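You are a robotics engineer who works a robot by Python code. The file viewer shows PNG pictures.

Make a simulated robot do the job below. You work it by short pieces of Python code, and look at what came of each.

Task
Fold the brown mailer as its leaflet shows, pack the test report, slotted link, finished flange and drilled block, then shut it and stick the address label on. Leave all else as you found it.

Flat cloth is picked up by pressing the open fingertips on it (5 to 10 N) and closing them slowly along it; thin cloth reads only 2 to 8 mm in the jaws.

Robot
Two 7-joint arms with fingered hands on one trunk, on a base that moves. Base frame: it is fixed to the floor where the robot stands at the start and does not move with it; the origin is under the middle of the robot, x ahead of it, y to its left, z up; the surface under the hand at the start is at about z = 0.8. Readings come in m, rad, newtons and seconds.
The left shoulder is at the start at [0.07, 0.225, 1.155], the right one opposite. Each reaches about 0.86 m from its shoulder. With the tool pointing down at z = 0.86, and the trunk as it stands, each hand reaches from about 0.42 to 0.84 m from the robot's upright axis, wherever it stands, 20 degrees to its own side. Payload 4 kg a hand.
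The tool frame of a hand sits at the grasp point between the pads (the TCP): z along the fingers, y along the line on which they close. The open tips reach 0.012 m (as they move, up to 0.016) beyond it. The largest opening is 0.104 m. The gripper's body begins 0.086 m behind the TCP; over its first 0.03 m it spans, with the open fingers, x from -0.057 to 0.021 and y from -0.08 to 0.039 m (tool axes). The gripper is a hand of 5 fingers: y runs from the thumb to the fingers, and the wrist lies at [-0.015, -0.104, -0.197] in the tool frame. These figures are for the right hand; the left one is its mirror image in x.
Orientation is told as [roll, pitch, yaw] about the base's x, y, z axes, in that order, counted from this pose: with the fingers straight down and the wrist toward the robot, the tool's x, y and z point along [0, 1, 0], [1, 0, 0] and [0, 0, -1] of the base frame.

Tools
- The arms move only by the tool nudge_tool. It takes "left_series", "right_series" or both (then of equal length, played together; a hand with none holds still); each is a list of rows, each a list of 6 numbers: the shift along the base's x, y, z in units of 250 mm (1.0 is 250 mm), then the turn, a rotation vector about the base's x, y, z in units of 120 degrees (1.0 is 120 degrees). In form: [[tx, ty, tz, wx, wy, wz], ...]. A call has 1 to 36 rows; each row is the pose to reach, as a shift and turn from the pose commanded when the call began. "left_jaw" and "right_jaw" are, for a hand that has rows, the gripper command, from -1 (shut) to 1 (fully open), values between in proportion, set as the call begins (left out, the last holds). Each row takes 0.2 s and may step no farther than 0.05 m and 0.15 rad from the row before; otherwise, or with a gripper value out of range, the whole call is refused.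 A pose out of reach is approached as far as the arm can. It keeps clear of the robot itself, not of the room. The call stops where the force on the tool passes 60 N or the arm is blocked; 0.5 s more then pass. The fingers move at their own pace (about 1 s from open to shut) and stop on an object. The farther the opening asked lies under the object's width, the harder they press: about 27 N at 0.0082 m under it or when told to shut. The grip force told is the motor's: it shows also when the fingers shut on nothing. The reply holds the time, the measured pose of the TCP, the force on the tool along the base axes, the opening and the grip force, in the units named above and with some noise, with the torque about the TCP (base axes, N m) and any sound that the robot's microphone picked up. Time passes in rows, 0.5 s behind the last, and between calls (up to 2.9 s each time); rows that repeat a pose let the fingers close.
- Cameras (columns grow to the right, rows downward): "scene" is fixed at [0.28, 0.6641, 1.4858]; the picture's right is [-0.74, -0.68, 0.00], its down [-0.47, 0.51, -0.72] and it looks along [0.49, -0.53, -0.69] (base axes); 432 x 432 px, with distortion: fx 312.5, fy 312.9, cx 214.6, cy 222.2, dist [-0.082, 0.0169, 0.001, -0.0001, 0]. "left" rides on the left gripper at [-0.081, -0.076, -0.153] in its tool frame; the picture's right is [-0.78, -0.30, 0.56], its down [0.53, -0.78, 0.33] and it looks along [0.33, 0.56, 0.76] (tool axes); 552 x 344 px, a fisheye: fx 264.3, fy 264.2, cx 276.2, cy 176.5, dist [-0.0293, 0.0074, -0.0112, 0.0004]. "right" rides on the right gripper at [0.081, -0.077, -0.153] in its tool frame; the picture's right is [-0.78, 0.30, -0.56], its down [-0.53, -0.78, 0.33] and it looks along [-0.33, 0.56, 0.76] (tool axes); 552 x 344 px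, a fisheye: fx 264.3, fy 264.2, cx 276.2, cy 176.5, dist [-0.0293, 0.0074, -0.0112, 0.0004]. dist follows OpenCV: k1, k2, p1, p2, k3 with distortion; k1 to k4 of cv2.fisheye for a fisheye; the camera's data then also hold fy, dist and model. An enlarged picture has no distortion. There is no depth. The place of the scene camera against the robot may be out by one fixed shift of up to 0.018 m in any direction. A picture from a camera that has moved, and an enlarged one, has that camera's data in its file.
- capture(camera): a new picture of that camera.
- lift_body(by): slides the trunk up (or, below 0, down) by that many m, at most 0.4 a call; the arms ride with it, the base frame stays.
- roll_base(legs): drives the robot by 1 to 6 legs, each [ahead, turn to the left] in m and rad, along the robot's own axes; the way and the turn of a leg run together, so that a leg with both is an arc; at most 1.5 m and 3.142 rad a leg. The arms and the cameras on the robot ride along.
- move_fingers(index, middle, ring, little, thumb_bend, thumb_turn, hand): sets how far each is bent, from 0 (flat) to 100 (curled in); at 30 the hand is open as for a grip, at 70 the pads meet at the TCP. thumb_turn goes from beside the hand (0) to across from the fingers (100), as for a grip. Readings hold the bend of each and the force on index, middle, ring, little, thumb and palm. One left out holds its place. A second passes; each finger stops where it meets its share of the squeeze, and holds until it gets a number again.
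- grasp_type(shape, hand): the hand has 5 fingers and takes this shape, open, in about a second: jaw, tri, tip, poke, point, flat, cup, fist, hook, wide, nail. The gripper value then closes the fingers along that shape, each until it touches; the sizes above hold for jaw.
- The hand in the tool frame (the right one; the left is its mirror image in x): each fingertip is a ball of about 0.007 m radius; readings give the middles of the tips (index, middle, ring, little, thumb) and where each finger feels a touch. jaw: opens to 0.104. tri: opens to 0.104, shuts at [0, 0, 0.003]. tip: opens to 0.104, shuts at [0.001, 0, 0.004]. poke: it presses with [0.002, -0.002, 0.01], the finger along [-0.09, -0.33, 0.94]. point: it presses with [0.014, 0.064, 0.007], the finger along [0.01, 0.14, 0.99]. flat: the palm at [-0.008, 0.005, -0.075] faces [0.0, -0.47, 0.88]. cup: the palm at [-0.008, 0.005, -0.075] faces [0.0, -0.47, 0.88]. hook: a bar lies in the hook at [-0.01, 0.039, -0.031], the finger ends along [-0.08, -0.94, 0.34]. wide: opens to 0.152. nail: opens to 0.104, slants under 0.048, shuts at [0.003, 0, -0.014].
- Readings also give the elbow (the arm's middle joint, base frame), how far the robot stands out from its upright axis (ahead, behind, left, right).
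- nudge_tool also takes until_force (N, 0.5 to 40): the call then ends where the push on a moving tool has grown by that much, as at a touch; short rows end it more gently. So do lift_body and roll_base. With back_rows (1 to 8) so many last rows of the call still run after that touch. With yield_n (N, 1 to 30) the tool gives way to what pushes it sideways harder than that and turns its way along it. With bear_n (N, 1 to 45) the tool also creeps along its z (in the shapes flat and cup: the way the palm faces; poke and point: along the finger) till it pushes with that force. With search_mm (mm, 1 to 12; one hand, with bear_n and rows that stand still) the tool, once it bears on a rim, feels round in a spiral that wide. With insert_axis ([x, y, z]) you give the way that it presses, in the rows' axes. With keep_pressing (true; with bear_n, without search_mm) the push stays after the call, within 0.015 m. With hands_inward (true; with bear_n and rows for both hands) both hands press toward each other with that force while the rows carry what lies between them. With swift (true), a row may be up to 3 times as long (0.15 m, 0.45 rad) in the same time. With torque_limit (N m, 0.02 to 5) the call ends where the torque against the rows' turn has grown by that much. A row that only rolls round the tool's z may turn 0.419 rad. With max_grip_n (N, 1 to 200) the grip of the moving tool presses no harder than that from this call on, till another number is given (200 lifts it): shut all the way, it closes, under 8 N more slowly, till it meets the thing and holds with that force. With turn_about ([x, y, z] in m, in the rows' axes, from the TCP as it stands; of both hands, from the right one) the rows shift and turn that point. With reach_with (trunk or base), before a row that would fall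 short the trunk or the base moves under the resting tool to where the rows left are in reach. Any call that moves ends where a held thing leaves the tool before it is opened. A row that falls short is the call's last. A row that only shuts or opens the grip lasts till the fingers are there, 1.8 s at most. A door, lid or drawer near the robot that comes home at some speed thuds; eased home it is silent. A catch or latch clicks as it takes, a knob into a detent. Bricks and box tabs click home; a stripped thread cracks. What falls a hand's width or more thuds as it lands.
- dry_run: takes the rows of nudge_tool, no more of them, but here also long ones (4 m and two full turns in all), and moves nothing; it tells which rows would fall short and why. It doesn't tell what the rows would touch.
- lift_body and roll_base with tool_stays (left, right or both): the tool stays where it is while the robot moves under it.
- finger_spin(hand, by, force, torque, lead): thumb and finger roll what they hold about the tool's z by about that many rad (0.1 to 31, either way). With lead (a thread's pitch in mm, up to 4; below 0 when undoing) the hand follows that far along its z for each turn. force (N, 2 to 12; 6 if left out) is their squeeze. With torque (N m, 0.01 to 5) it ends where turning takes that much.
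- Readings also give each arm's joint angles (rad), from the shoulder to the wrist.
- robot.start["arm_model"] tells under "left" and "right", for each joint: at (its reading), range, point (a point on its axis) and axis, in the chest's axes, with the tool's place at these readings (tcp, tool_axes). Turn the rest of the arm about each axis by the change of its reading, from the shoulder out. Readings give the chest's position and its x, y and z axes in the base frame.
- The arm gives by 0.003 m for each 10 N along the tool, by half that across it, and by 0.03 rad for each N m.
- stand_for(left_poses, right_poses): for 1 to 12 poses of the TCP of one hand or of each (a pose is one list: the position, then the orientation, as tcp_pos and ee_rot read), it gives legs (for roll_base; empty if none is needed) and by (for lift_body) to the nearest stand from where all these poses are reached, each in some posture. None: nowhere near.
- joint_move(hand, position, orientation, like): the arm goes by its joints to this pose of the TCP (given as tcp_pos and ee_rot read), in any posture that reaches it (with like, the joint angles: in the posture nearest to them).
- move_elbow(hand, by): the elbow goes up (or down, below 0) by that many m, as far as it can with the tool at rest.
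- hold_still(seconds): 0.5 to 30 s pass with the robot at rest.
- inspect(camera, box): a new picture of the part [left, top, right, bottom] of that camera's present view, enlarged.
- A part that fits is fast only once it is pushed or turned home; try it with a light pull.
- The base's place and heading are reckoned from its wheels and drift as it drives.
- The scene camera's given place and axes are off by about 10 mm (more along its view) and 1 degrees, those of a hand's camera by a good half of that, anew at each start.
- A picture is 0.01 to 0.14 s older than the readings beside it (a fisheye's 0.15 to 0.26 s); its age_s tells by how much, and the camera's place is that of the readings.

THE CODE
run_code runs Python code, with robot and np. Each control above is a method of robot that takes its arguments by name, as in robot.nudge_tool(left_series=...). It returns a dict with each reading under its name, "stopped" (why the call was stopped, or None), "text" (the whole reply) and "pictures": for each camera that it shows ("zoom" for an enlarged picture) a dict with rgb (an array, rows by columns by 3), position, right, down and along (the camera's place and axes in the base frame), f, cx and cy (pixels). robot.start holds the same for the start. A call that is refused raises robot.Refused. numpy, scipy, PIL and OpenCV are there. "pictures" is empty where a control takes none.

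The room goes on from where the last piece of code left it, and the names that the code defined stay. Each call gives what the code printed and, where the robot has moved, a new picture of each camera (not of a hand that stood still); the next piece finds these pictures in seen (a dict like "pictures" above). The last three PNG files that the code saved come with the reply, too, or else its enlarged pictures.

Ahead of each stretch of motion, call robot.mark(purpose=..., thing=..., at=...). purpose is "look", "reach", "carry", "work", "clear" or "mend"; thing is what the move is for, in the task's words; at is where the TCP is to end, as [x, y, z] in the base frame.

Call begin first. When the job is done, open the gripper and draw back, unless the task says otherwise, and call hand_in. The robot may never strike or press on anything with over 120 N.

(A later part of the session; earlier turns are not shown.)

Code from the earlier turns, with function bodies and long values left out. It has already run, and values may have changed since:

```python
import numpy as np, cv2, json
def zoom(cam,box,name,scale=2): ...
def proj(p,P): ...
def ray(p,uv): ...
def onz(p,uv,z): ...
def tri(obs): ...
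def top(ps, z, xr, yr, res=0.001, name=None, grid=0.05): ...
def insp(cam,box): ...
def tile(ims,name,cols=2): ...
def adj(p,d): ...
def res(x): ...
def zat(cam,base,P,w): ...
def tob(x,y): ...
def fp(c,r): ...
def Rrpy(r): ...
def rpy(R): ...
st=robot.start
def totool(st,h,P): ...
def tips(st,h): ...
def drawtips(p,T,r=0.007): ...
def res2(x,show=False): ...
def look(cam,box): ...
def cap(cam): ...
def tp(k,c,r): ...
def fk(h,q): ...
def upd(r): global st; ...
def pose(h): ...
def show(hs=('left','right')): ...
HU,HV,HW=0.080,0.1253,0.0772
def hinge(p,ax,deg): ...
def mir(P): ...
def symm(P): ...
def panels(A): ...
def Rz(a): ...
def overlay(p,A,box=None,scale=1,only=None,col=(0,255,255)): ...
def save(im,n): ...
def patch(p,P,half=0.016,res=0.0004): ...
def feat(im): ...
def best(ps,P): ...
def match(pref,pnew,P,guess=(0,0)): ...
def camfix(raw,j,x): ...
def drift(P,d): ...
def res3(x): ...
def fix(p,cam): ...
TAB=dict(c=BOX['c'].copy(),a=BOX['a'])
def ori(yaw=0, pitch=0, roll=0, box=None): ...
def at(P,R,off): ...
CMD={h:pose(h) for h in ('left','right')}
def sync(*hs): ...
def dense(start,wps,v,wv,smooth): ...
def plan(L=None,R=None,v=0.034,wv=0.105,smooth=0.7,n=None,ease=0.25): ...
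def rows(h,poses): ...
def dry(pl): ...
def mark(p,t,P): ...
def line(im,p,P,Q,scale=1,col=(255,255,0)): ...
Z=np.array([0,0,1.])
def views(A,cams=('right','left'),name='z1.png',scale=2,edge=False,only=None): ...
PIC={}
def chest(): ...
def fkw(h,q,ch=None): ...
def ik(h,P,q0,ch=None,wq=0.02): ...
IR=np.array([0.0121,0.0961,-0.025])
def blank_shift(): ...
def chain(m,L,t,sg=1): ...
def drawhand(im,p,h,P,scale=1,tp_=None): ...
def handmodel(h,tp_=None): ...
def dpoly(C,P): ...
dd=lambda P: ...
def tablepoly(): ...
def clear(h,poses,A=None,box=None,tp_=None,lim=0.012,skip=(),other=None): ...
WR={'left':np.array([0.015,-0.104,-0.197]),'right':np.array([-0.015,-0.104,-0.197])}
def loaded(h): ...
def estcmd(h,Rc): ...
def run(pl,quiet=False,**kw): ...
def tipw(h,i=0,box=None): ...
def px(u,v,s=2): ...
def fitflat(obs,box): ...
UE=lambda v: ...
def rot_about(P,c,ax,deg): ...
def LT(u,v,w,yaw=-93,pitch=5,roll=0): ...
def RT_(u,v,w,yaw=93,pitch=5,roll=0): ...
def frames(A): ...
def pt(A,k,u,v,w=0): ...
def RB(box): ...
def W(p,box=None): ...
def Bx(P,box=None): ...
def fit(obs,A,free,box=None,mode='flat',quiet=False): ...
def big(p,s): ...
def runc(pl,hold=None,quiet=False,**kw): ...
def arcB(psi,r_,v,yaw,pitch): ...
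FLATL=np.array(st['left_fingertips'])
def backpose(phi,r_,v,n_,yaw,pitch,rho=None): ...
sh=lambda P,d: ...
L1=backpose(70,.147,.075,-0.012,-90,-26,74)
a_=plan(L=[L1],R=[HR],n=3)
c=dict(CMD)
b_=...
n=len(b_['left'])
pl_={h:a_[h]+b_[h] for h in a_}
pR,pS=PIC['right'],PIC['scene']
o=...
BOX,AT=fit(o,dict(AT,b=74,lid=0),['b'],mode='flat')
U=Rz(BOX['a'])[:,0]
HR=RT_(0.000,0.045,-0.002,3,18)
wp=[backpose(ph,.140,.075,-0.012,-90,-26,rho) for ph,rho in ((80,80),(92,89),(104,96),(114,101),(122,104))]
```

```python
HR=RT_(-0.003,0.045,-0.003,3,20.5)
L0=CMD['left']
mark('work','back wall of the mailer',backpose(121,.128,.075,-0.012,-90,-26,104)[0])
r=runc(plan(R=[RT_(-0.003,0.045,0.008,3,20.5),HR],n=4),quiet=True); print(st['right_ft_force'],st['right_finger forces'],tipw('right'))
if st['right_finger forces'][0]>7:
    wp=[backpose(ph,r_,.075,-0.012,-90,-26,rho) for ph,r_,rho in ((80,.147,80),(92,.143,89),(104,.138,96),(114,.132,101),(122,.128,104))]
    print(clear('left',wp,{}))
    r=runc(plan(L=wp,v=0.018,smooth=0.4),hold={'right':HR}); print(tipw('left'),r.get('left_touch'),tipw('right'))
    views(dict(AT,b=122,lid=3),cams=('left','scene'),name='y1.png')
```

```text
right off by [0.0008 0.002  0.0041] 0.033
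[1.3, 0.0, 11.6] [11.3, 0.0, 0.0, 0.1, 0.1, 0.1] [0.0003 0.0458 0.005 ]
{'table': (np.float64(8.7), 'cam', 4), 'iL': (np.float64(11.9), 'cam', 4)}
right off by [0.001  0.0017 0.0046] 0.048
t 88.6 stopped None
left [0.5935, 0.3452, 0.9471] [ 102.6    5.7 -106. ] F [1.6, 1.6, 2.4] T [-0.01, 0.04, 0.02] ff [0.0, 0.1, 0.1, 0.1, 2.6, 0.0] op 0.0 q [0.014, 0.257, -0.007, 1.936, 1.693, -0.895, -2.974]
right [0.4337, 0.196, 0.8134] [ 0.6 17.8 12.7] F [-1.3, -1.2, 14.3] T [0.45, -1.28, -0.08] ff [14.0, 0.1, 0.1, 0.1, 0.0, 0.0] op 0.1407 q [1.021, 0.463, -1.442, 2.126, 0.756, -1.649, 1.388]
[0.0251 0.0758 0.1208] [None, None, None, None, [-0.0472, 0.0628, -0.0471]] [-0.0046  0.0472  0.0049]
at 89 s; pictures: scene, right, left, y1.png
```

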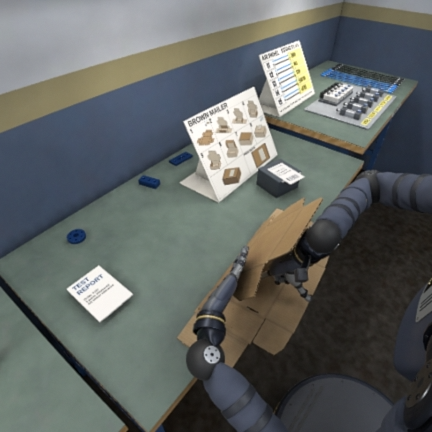

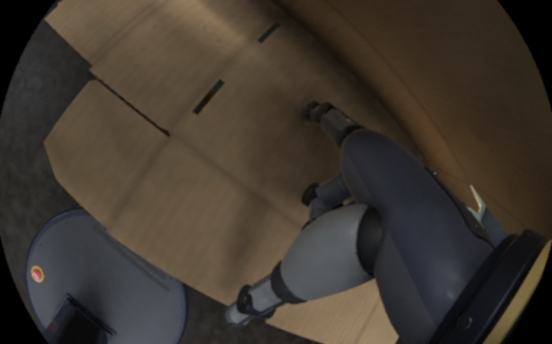

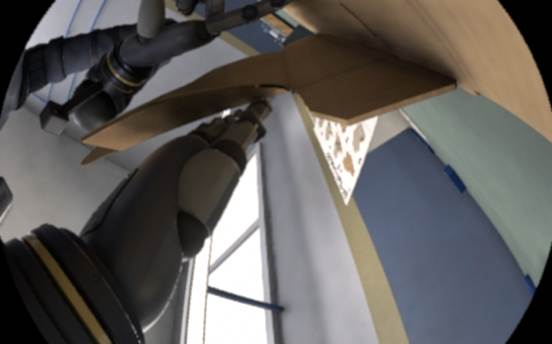

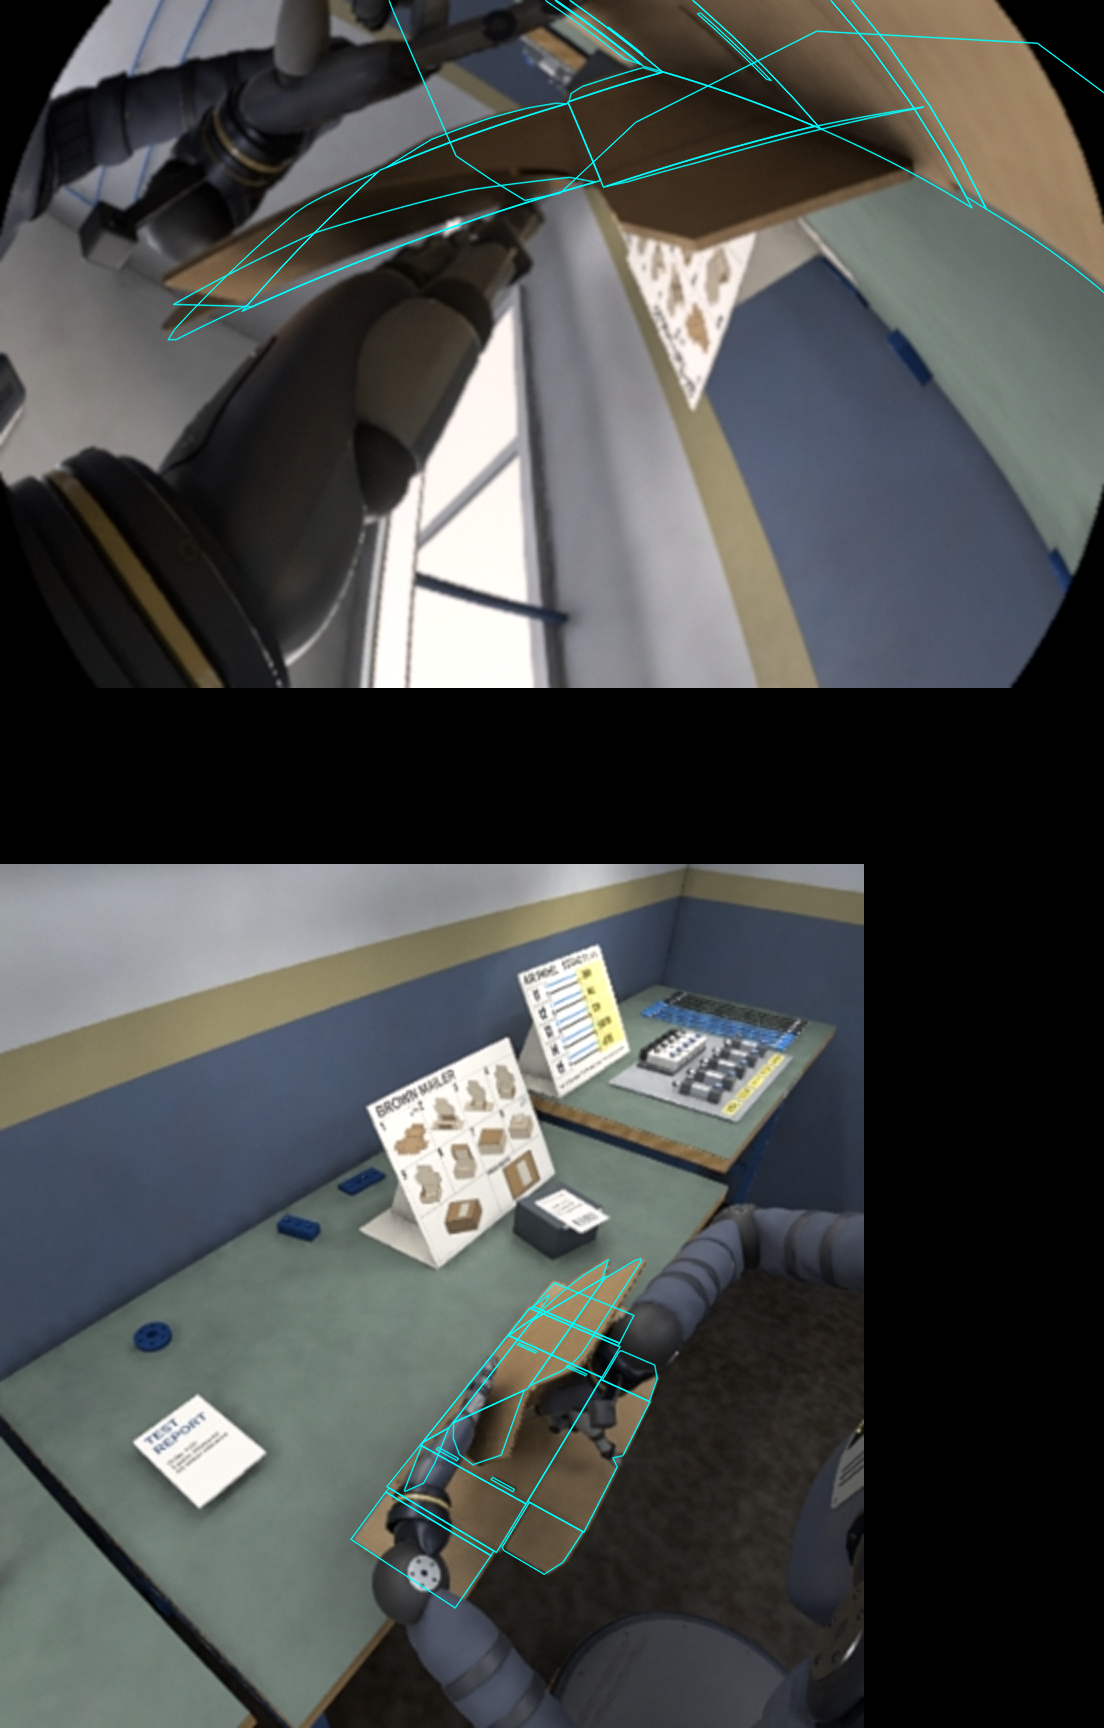

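```python
wp=[backpose(ph,r_,v,-0.012,-90,-26,rho) for ph,r_,v,rho in ((108,.134,.075,97),(94,.140,.077,88),(82,.143,.085,78),(74,.143,.12,62),(72,.14,.17,42))]+[LT(0.10,0.225,0.13,-80,-15,0)]
pl_=plan(L=wp,v=0.026,wv=0.12,smooth=0.5); print(clear('left',pl_['left'][4:],dict(AT,b=84,beL=5)),len(pl_['left']))
mark('clear','back wall of the mailer',wp[-1][0])
r=runc(pl_,hold={'right':HR})
pS=look('scene',[130,130,350,350]); pR=cap('right')
save(overlay(pS,dict(AT,b=84,lid=0,beL=0),scale=2),'z1.png'); save(overlay(pR,dict(AT,b=84,lid=0,beL=0),scale=2),'z2.png')
```

```text
{'lid': (np.float64(8.3), 'middle2', 0), 'dL': (np.float64(8.2), 'middle2', 0)} 16
right off by [0.0019 0.0038 0.0028] 0.034
t 92.4 stopped None
left [0.5828, 0.5068, 0.8835] [  0.  -15.1 -70.4] F [0.1, -0.3, -0.6] T [-0.02, 0.04, 0.02] ff [0.0, 0.1, 0.1, 0.1, 0.0, 0.0] op 0.0 q [0.531, 0.752, -0.199, 1.506, 1.62, -1.485, -1.052]
right [0.4346, 0.1981, 0.8116] [ 0.4 18.6 12.7] F [5.0, 1.1, 8.8] T [0.3, -0.94, -0.04] ff [9.2, 0.0, 0.0, 0.1, 0.0, 0.0] op 0.146 q [1.021, 0.459, -1.44, 2.112, 0.77, -1.648, 1.375]
at 92 s; pictures: scene, right, left, z1.png, z2.png
```

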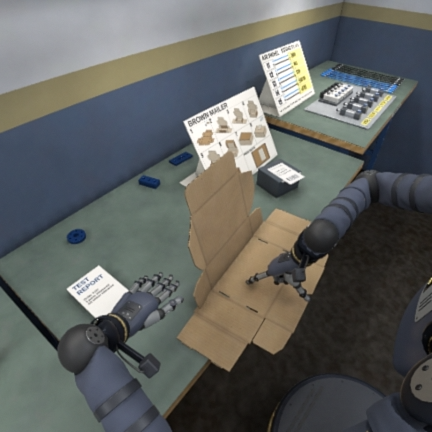

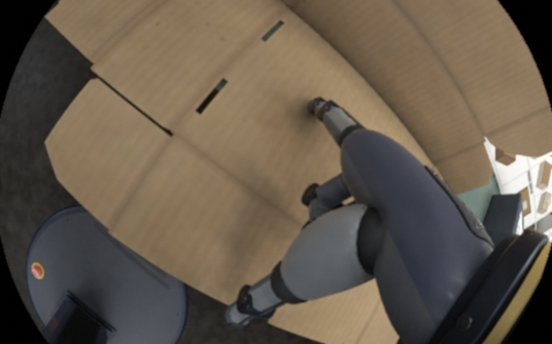

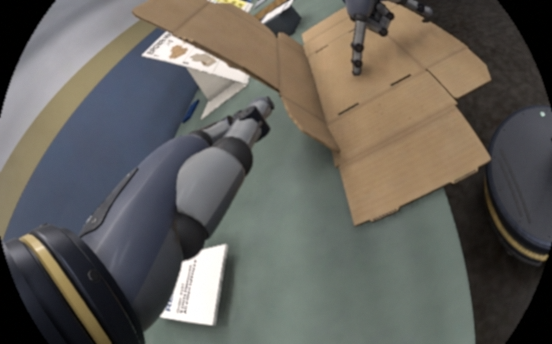

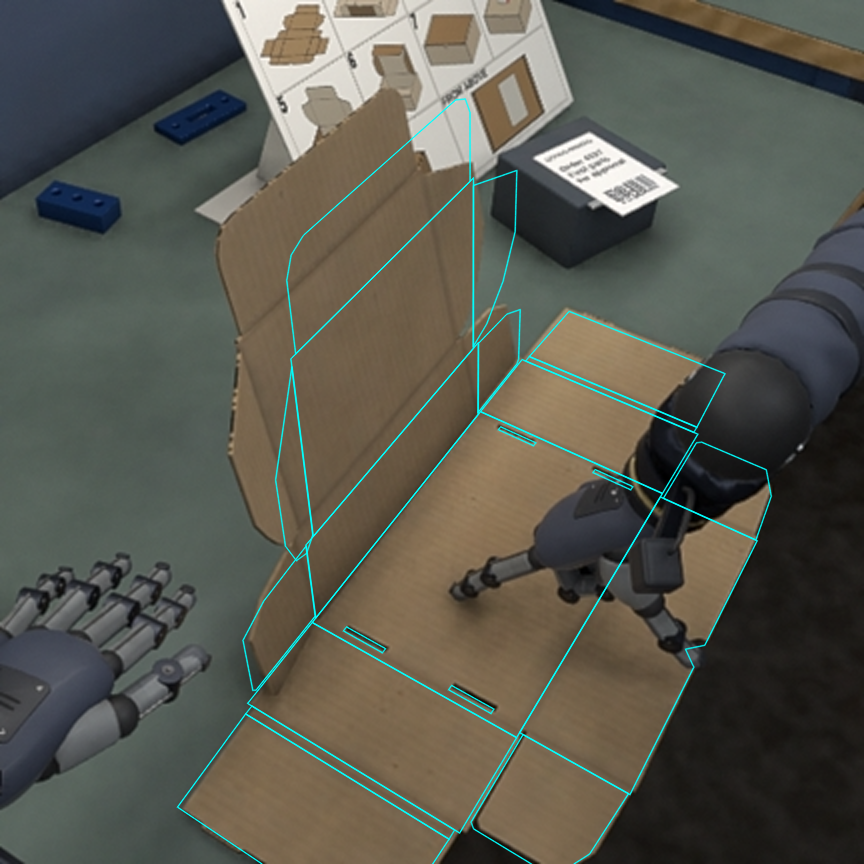

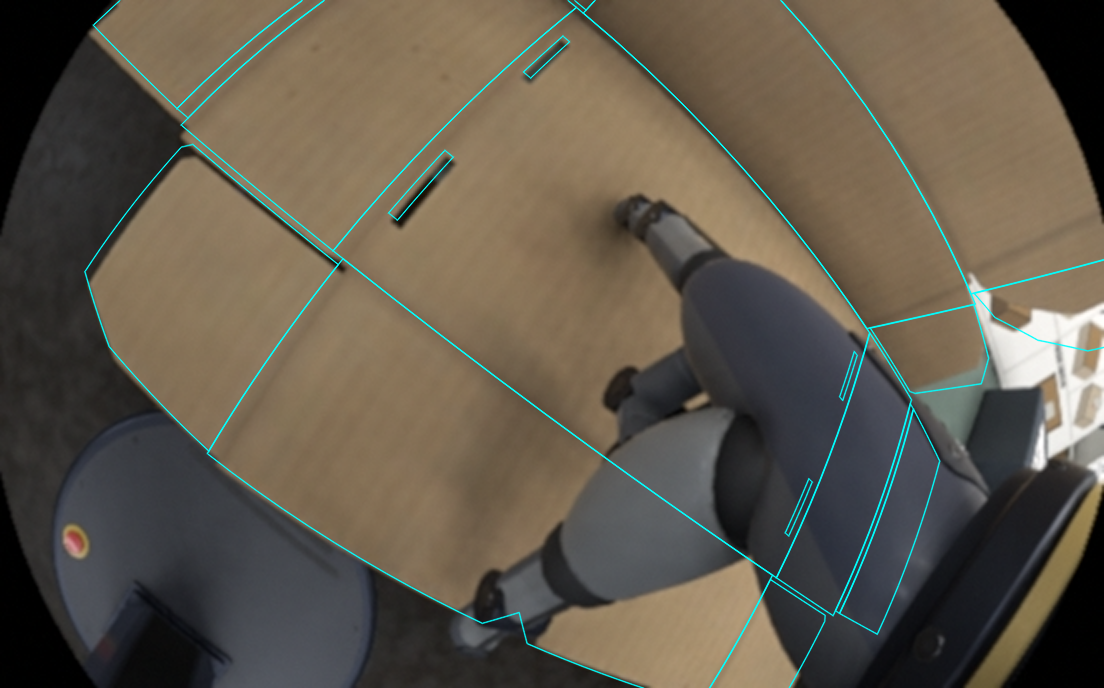

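```python
pL=cap('left')
o=[(pS,px(366,640),'base',.042,.117),(pS,px(473,699),'base',-.042,.117),(pS,px(516,435),'base',.042,-.117),(pS,px(612,479),'base',-.042,-.117),(pS,px(237,337),'lid',.3115,.1125),(pS,px(421,168),'lid',.3115,-.1125),(pS,px(472,162),'dR',.2806,-.1813),(pS,px(505,306),'beR',.1395,-.195),(pS,px(230,455),'dL',.2254,.1813),(pS,px(248,646),'beL',.1395,.195),
(pR,px(423,191),'base',-.042,.117),(pR,px(546,60),'base',.042,.117),(pR,px(343,269),'base',-.08,.121),(pR,px(970,274),'b',.157,-.1125),(pL,px(712,447),'iL',.0735,.2842),(pL,px(981,319),'iL',-.0735,.2842)]
BOX,AT=fit(o,dict(AT,b=76,lid=0),['b','lid','dL','beL'],mode='flat')
U=Rz(BOX['a'])[:,0]; V=Rz(BOX['a'])[:,1]
IRn=IR
HR2=RT_(0.012,0.035,-0.002,82,26)
print('hold',clear('right',[HR2],dict(AT,f=126),lim=0.025))
ML=FLATL[1]
def frontpose(psi,r_,v=0.035,yaw=-38,pitch=-8): return at(W([-HU-r_*np.cos(np.radians(psi)),v,r_*np.sin(np.radians(psi))]),ori(yaw,pitch),ML)
fw=[frontpose(-32,.062),frontpose(-5,.052),frontpose(25,.052),frontpose(55,.056),frontpose(85,.059),frontpose(105,.060),frontpose(120,.060)]
pre=[LT(-0.05,0.24,0.09,-62,-10),at(W([-0.205,0.13,0.03]),ori(-45,-8),ML),at(W([-0.19,0.06,-0.035]),ori(-38,-8),ML)]
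for P in pre+fw: 
    C,r_,nm=handmodel('left'); Q=Bx(P[0]+C@P[1].T); m=(Q[:,1]<0.125); rad=np.hypot(Q[:,0]+HU,Q[:,2]); m&=rad<0.08
    ang=np.degrees(np.arctan2(Q[:,2],-(Q[:,0]+HU))+np.arcsin(np.clip(r_/rad,0,1)))
    print(clear('left',[P],{'b':76},skip=('f',),other=[HR2]), (round(ang[m].max()),nm[np.where(m)[0][ang[m].argmax()]],round(rad[m][ang[m].argmax()],3)) if m.any() else None)
r=dry(plan(L=pre+fw,R=[HR2]))
```

```text
res mm [ 1.3  1.9  0.6  1.8  4.1  1.1  0.9  1.1 49.4  3.8  0.6  0.1  0.6  1.2
  4.5  3.4]
{'b': 73.4, 'lid': 0.1, 'dL': 38.2, 'beL': 9.7} shift [-0.0008 -0.0018  0.    ] turn 0.8 [0. 0.]
hold {'table': (np.float64(-5.7), 'index3', 0), 'base': (np.float64(-6.7), 'index3', 0)}
{} None
{} None
{} None
{'feL': (np.float64(7.3), 'little1', 0)} (11, 'little1', np.float64(0.078))
{} (29, 'little2', np.float64(0.078))
{} (46, 'little2', np.float64(0.074))
{} (70, 'ring3', np.float64(0.055))
{} (98, 'ring3', np.float64(0.062))
{} (116, 'ring3', np.float64(0.065))
{} (130, 'ring3', np.float64(0.066))
DRY left hand would fall short: row 9, 10, 11, 12, 13, 14, 15, 16, 17, 18, 19, 20, 21, 22, 23 (row 9: joint 4 at its end (1 is at the shoulder); short by 0.022 m and 0.035 rad; another posture of the arm reaches the last pose; with reach_with the robot looks for a place from which the rows are in reach)
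left fingertips at the last pose, as now bent (base frame): [[0.46, 0.193, 0.854], [0.48, 0.208, 0.849], [0.485, 0.23, 0.858], [0.473, 0.261, 0.867], [0.411, 0.185, 0.875]]
right fingertips at the last pose, as now bent (base frame): [[0.541, 0.222, 0.799], [0.566, 0.142, 0.873], [0.581, 0.143, 0.879], [0.592, 0.145, 0.882], [0.56, 0.069, 0.844]]
at 92 s; pictures: scene
```

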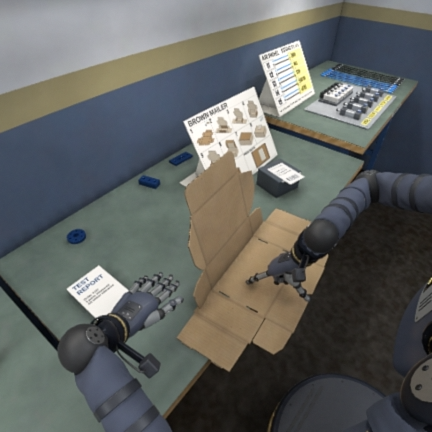

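```python
sh_=fkw('left',st['left_joint angles'])[2][1]; print(Bx(sh_))
def wd(h,P): return np.linalg.norm(P[0]+P[1]@WR[h]-fkw(h,st[h+'_joint angles'])[2][1])
for yaw,pitch,v in ((-38,-8,.035),(-50,-8,.035),(-58,-8,.035),(-65,-8,.035),(-50,-20,.035),(-58,-20,.035),(-58,-20,0.06),(-45,-25,.035)):
    fw=[frontpose(a,b,v,yaw,pitch) for a,b in ((-32,.062),(-5,.052),(25,.052),(55,.056),(85,.059),(105,.06),(120,.06))]
    pre=[LT(-0.05,0.24,0.09,-68,-12),at(W([-0.195,0.14,0.02]),ori(yaw-10,pitch),ML),at(W([-0.18,0.07,-0.04]),ori(yaw,pitch),ML)]
    p_=plan(L=pre+fw); r=robot.dry_run(left_series=rows('left',p_['left']))
    print(yaw,pitch,v,[round(wd('left',P),3) for P in pre+fw],r['text'][:110].split('\n')[0])
```

```text
[-0.36782082  0.31893542  0.35344681]
-38 -8 0.035 [np.float64(0.325), np.float64(0.189), np.float64(0.268), np.float64(0.283), np.float64(0.259), np.float64(0.239), np.float64(0.226), np.float64(0.227), np.float64(0.238), np.float64(0.249)] left hand would fall short: row 9, 10, 11, 12, 13, 14, 15, 16, 17, 18, 19, 20, 21, 22 (row 9: joint 4 at its e
-50 -8 0.035 [np.float64(0.325), np.float64(0.198), np.float64(0.26), np.float64(0.276), np.float64(0.253), np.float64(0.233), np.float64(0.221), np.float64(0.227), np.float64(0.24), np.float64(0.254)] left hand would fall short: row 10, 11, 12, 13, 14, 15, 16, 17, 18, 19, 20, 21 (row 10: joint 4 at its end (1 
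-58 -8 0.035 [np.float64(0.325), np.float64(0.211), np.float64(0.262), np.float64(0.28), np.float64(0.256), np.float64(0.237), np.float64(0.228), np.float64(0.236), np.float64(0.251), np.float64(0.266)] left hand would fall short: row 10, 11, 12, 13, 14, 18, 19 (row 10: joint 4 at its end (1 is at the shoulder);
-65 -8 0.035 [np.float64(0.325), np.float64(0.225), np.float64(0.267), np.float64(0.288), np.float64(0.265), np.float64(0.247), np.float64(0.239), np.float64(0.25), np.float64(0.266), np.float64(0.281)] left hand would fall short: row 11, 12 (row 11: joint 4 at its end (1 is at the shoulder); short by 0.013 m an
-50 -20 0.035 [np.float64(0.325), np.float64(0.248), np.float64(0.304), np.float64(0.312), np.float64(0.286), np.float64(0.263), np.float64(0.247), np.float64(0.248), np.float64(0.259), np.float64(0.272)] every row is in reach
-58 -20 0.035 [np.float64(0.325), np.float64(0.259), np.float64(0.305), np.float64(0.316), np.float64(0.29), np.float64(0.268), np.float64(0.254), np.float64(0.258), np.float64(0.271), np.float64(0.284)] every row is in reach
-58 -20 0.06 [np.float64(0.325), np.float64(0.259), np.float64(0.305), np.float64(0.312), np.float64(0.285), np.float64(0.263), np.float64(0.249), np.float64(0.253), np.float64(0.266), np.float64(0.28)] every row is in reach
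-45 -25 0.035 [np.float64(0.325), np.float64(0.266), np.float64(0.327), np.float64(0.332), np.float64(0.306), np.float64(0.282), np.float64(0.264), np.float64(0.261), np.float64(0.27), np.float64(0.282)] every row is in reach
at 92 s; pictures: scene
```

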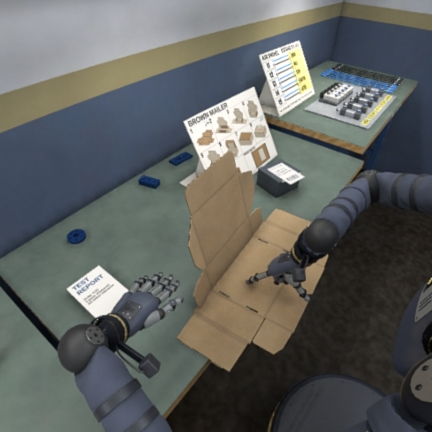

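```python
YW,PT=-42,-25
fw=[frontpose(a,b,.03,YW,PT) for a,b in ((-30,.060),(-5,.052),(25,.052),(55,.055),(85,.057),(105,.057),(120,.057))]
pre=[LT(-0.06,0.24,0.085,-66,-20),at(W([-0.195,0.14,0.015]),ori(YW-10,PT),ML),at(W([-0.178,0.06,-0.036]),ori(YW,PT),ML)]
C,r_,nm=handmodel('left')
for P in fw:
    Q=Bx(P[0]+C@P[1].T); rad=np.hypot(Q[:,0]+HU,Q[:,2]); m=(Q[:,1]<0.125)&(rad<0.08)
    ang=np.degrees(np.arctan2(Q[:,2],-(Q[:,0]+HU))+np.arcsin(np.clip(r_/rad,0,1))); j=np.where(m)[0][ang[m].argmax()]
    print(round(ang[j]),nm[j],Q[j].round(3),round(rad[j],3),clear('left',[P],{'b':74,'f':ang[j]},skip=('f',),other=[HR2]))
HR2=RT_(0.012,0.050,-0.002,82,27)
pl_=plan(L=pre+fw[:1],R=[sh(HR,Z*0.022),RT_(0.012,0.050,0.024,82,27),RT_(0.012,0.050,0.009,82,27)],smooth=0.5)
print(clear('left',pl_['left'],AT),clear('right',pl_['right'][2:],AT),len(pl_['left']))
r=dry(pl_)
if 'every row' in r['text']:
    mark('reach','front wall of the mailer',fw[0][0])
    r=runc(pl_,quiet=True)
    r=runc(plan(R=[HR2],n=2)); print(tipw('left',1),tipw('right'))
    views(AT,cams=('right',),name='y1.png')
```

```text
-2 little1 [-0.159  0.107 -0.012] 0.079 {'feL': (np.float64(5.8), 'little1', 0)}
17 little1 [-0.158  0.107  0.014] 0.08 {'feL': (np.float64(7.2), 'little1', 0)}
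39 ring3 [-0.119  0.051  0.023] 0.045 {'feL': (np.float64(11.8), 'little1', 0)}
71 ring3 [-0.104  0.051  0.046] 0.051 {}
100 ring3 [-0.077  0.051  0.057] 0.057 {}
119 ring3 [-0.057  0.051  0.056] 0.06 {}
133 ring3 [-0.043  0.051  0.05 ] 0.062 {}
{'f': (np.float64(2.2), 'little1', 16), 'feL': (np.float64(7.1), 'little1', 16)} {'table': (np.float64(5.3), 'index3', 14), 'base': (np.float64(3.7), 'index3', 14)} 17
DRY every row is in reach
left fingertips at the last pose, as now bent (base frame): [[0.38, 0.175, 0.768], [0.402, 0.187, 0.767], [0.406, 0.211, 0.773], [0.395, 0.243, 0.775], [0.326, 0.173, 0.776]]
right fingertips at the last pose, as now bent (base frame): [[0.538, 0.237, 0.81], [0.564, 0.158, 0.886], [0.579, 0.159, 0.891], [0.59, 0.161, 0.895], [0.558, 0.084, 0.857]]
right off by [ 0.0002  0.0019 -0.0025] 0.007
right off by [0.0004 0.0027 0.0051] 0.032
t 97.3 stopped None
left [0.3191, 0.225, 0.7104] [  0.  -25.  -31.7] F [0.6, 1.2, -0.7] T [0.03, 0.01, -0.03] ff [0.1, 0.0, 0.0, 0.0, 0.1, 0.0] op 0.0 q [-0.85, -0.038, -0.339, 2.183, 0.501, -0.433, -0.897]
right [0.5555, 0.139, 0.8261] [ 0.1 25.2 92.5] F [-0.7, -0.4, 13.3] T [1.25, 0.23, 0.13] ff [13.2, 0.0, 0.0, 0.0, 0.0, 0.0] op 0.1427 q [1.223, 0.494, -1.422, 1.62, 1.361, -1.382, -0.478]
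[-0.1338  0.0317 -0.0342] [0.0119 0.0527 0.0055]
at 97 s; pictures: scene, right, left, y1.png
```

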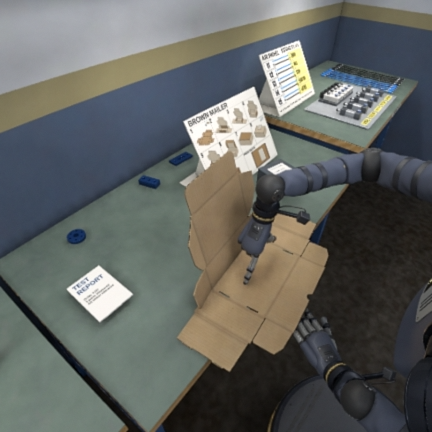

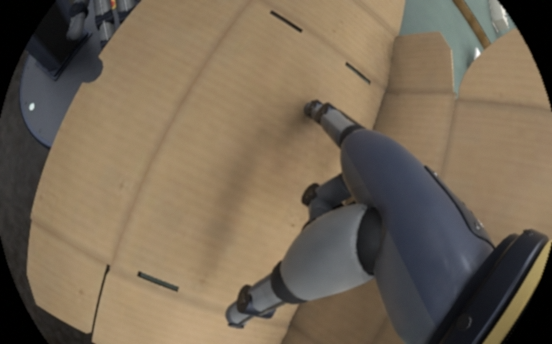

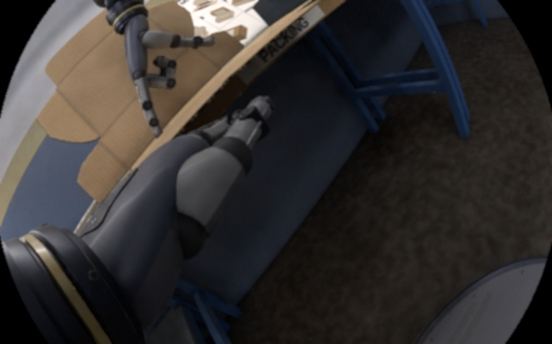

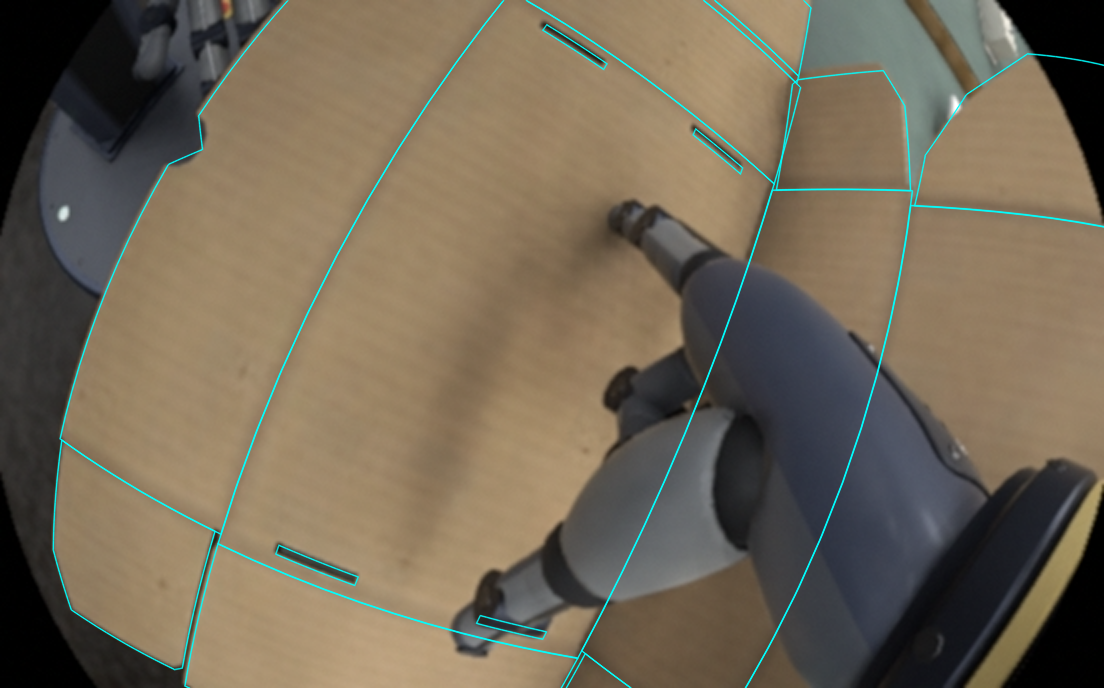

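```python
pl_=plan(L=fw[1:],v=0.015,smooth=0.4); r=dry(pl_)
if 'every row' in r['text']:
    mark('work','front wall of the mailer',fw[-1][0])
    r=runc(pl_,hold={'right':HR2}); print(Bx(tips(st,'left')).round(3),tipw('right'),r.get('left_touch'))
    views(dict(AT,f=122),cams=('right','scene'),name='y1.png')
```

```text
DRY every row is in reach
left fingertips at the last pose, as now bent (base frame): [[0.461, 0.188, 0.846], [0.482, 0.201, 0.845], [0.486, 0.224, 0.851], [0.475, 0.256, 0.853], [0.406, 0.186, 0.854]]
right off by [0.0023 0.0014 0.0048] 0.037
t 99.8 stopped None
left [0.4011, 0.2367, 0.7894] [  0.3 -25.7 -32.1] F [-3.9, -1.0, 1.0] T [0.08, -0.31, -0.06] ff [0.0, 0.0, 2.2, 1.0, 0.0, 0.0] op 0.0 q [-0.471, 0.183, -0.48, 2.346, 0.073, -0.759, -0.159]
right [0.5574, 0.1377, 0.8258] [-0.5 25.  91.3] F [3.9, -2.6, 12.3] T [1.15, 0.08, -0.35] ff [12.6, 0.0, 0.0, 0.0, 0.0, 0.0] op 0.1431 q [1.222, 0.496, -1.421, 1.62, 1.351, -1.375, -0.459]
[[-0.077  0.019  0.047]
 [-0.052  0.029  0.046]
 [-0.042  0.051  0.061]
 [-0.049  0.083  0.052]
 [-0.129  0.028  0.054]] [0.0146 0.0517 0.0055] [None, None, [0.0393, 0.1088, -0.031], [0.0581, 0.0761, -0.0302], None]
at 100 s; pictures: scene, left, y1.png
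```

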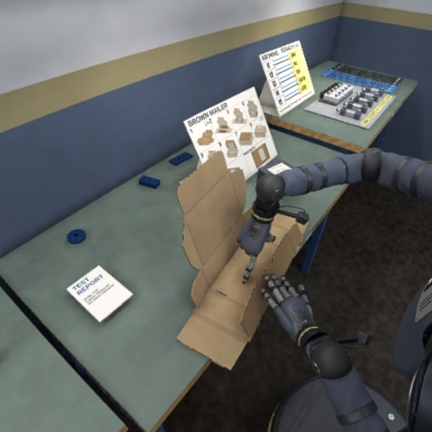

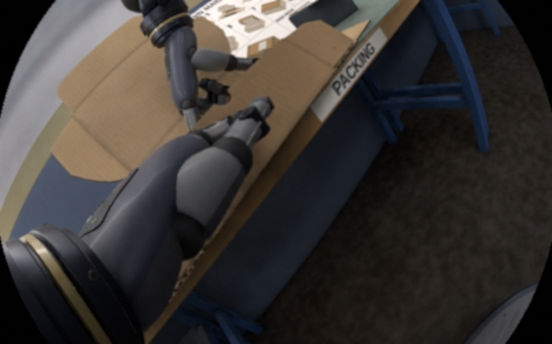

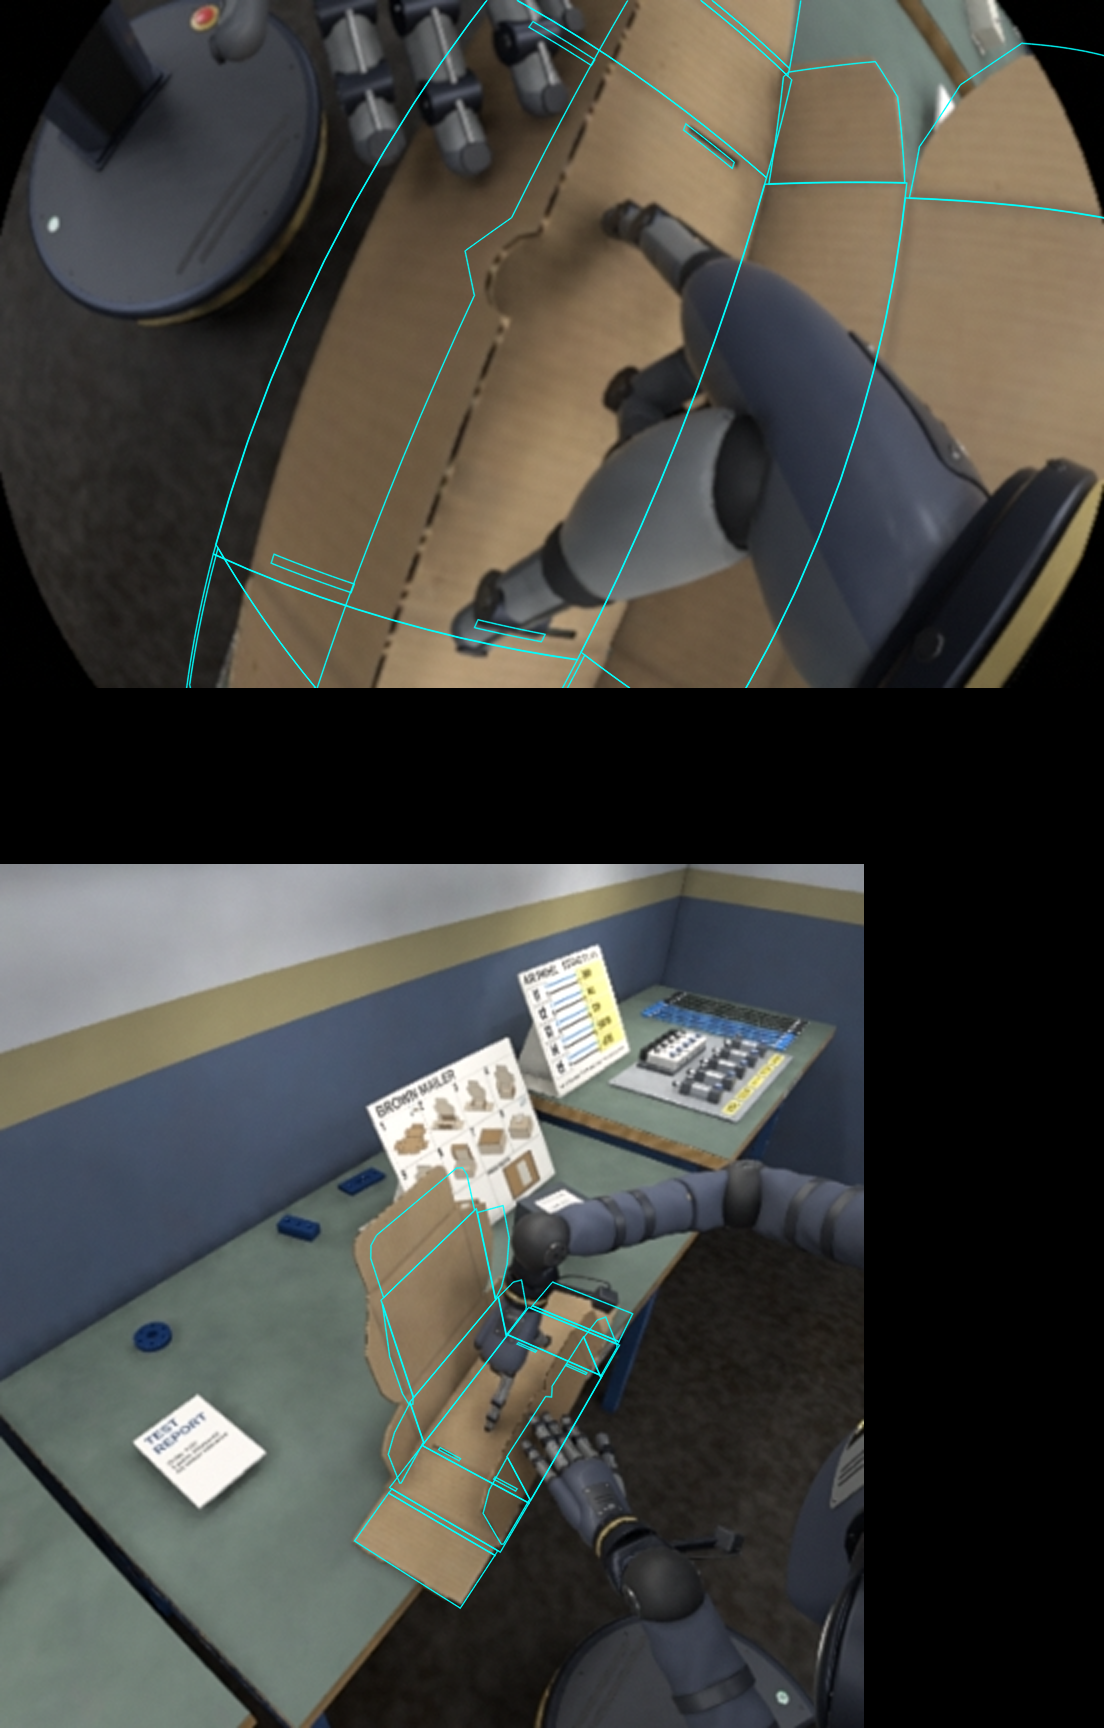

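```python
def LM(u,v,w,yaw,pitch,roll=0): return at(W([u,v,w]),ori(yaw,pitch,roll),ML)
wp=[frontpose(95,.058,.03,YW,PT),frontpose(65,.058,.035,YW,PT),LM(-0.130,0.085,0.043,-50,-22),LM(-0.128,0.140,0.042,-58,-18)]
pl_=plan(L=wp,v=0.022,smooth=0.4); r=dry(pl_)
if 'every row' in r['text']:
    mark('reach','front left ear of the mailer',wp[-1][0])
    r=runc(pl_,hold={'right':HR2})
    pS=look('scene',[130,130,350,350]); pR=cap('right'); pL=cap('left')
    save(big(pS,2),'z1.png'); tile([big(pR,2),big(pL,2)],'z2.png',1)
```

```text
DRY every row is in reach
left fingertips at the last pose, as now bent (base frame): [[0.362, 0.289, 0.84], [0.386, 0.296, 0.837], [0.401, 0.316, 0.854], [0.397, 0.35, 0.848], [0.311, 0.302, 0.853]]
right off by [-0.0002  0.005   0.0048] 0.031
t 102.3 stopped None
left [0.3148, 0.3588, 0.789] [ -0.1 -18.3 -47.8] F [0.3, 0.4, 0.6] T [0.04, 0.01, 0.02] ff [0.0, 0.0, 0.0, 0.0, 0.0, 0.0] op 0.0 q [-0.714, 1.033, -0.236, 2.501, 0.51, -0.443, -0.002]
right [0.5549, 0.1413, 0.8258] [ 0.  25.2 92.3] F [0.3, 4.5, 8.9] T [1.03, 0.15, -0.16] ff [9.4, 0.1, 0.1, 0.0, 0.0, 0.1] op 0.1444 q [1.223, 0.489, -1.424, 1.618, 1.356, -1.379, -0.469]
at 102 s; pictures: scene, right, left, z1.png, z2.png
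```

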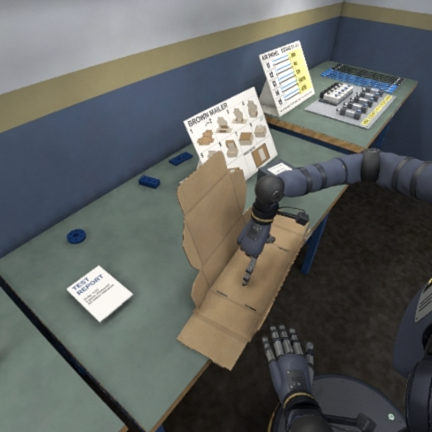

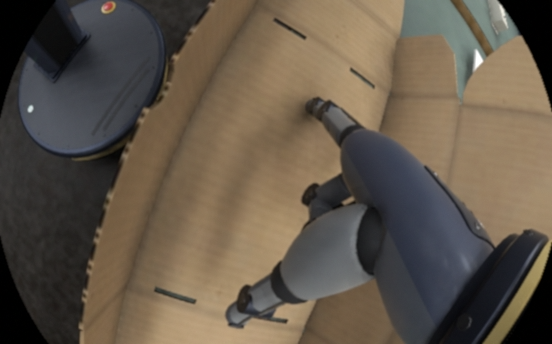

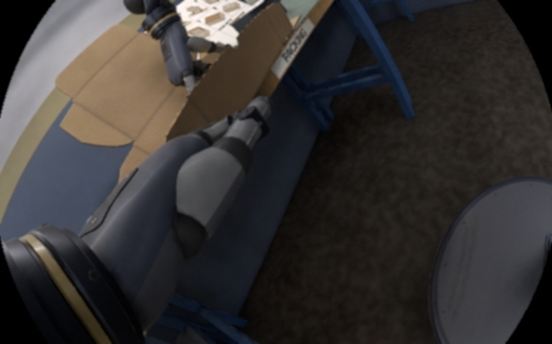

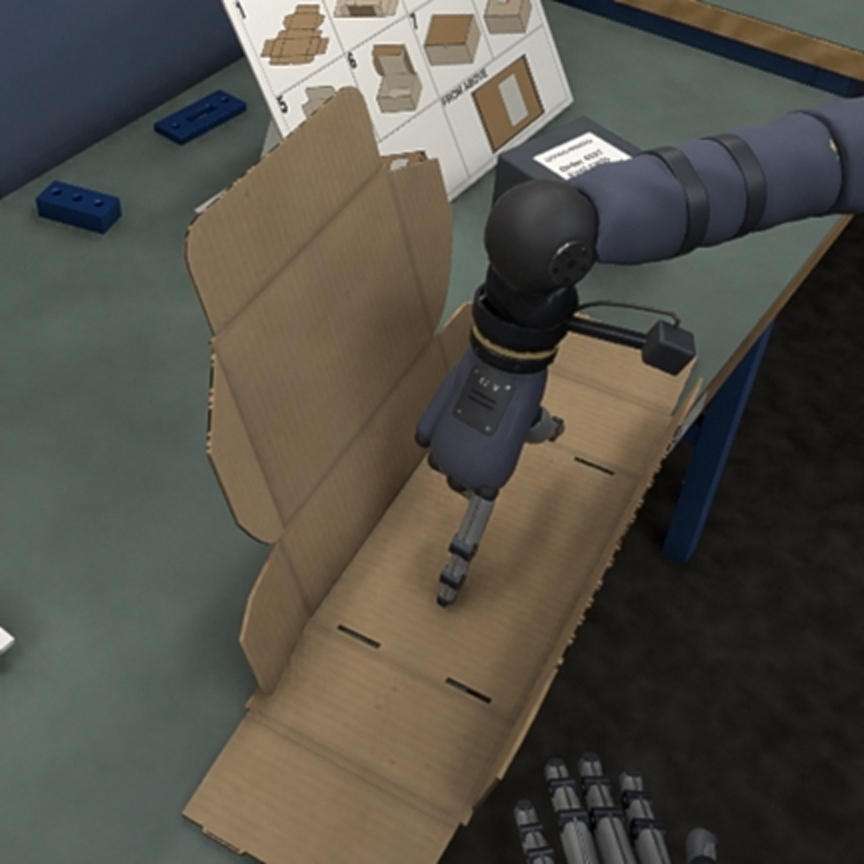

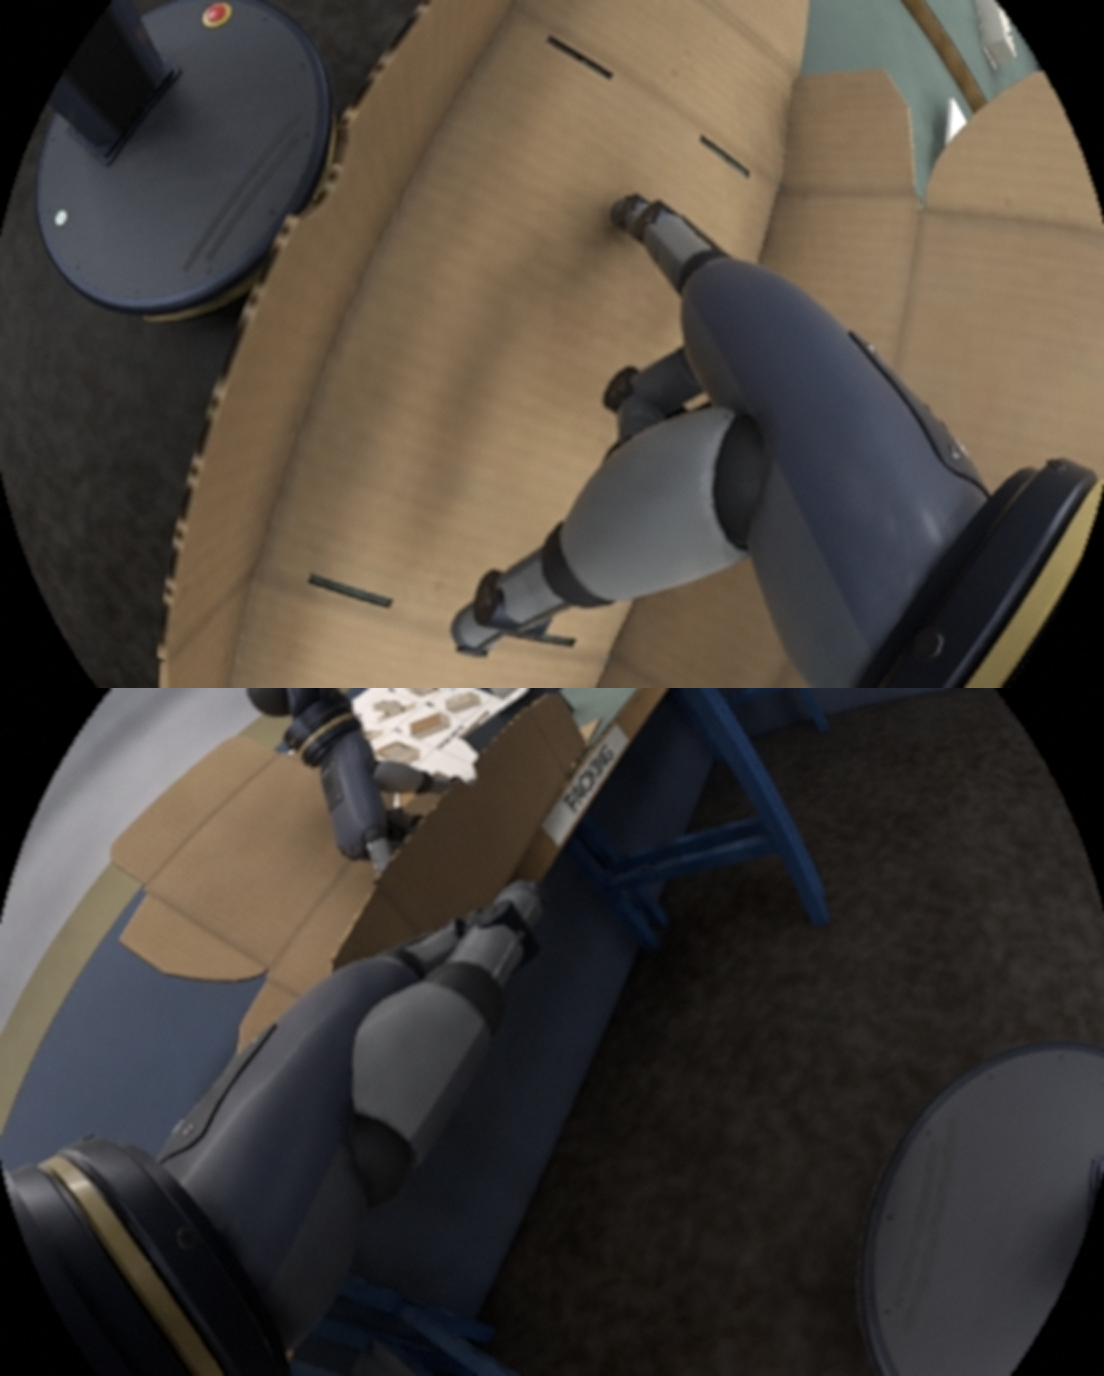

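```python
o=[(pS,px(359,636),'base',.042,.117),(pS,px(468,690),'base',-.042,.117),(pS,px(594,465),'base',-.042,-.117),(pS,px(211,341),'lid',.3115,.1125),(pS,px(386,168),'lid',.3115,-.1125),(pS,px(439,159),'dR',.2806,-.1813),(pS,px(209,455),'dL',.2806,.1813),(pS,px(239,643),'beL',.1395,.195),(pS,px(182,815),'iL',.0735,.2842),
(pR,px(581,57),'base',-.042,.117),(pR,px(725,156),'base',.042,.117),(pR,px(350,591),'base',-.042,-.117),(pR,px(921,205),'b',.157,.1125),(pR,px(885,70),'beL',.1395,.195),(pR,px(289,218),'f',-.157,-.0105),(pR,px(331,168),'f',-.157,.0105),(pL,px(266,282),'b',.157,.1125),(pL,px(119,250),'dL',.2806,.1813),(pL,px(333,275),'feL',-.1517,.17)]
BOX,AT=fit(o,dict(AT,f=76,dL=25),['b','lid','dL','beL','f'],mode='flat')
U=Rz(BOX['a'])[:,0]; V=Rz(BOX['a'])[:,1]
print(Bx(BOX['c'],TAB),np.degrees(BOX['a']-TAB['a']),UE(0.27),UE(-0.27),tipw('right'),tipw('left',1))
```

```text
res mm [0.9 0.9 1.5 2.2 1.7 0.8 1.7 1.  0.3 1.2 1.5 1.5 2.4 1.2 1.4 7.7 4.5 4.2
 0.3]
{'b': 75.1, 'lid': -5.6, 'dL': 27.5, 'beL': 7.1, 'f': 78.2} shift [0.0115 0.0001 0.    ] turn 2.5 [0. 0.]
[-0.11775038 -0.06123595  0.        ] 7.860374592019172 -0.011412063544994046 -0.08526218435515165 [0.0014 0.0572 0.0061] [-0.133   0.1467  0.0338]
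at 102 s; pictures: none, as the robot has not moved
```

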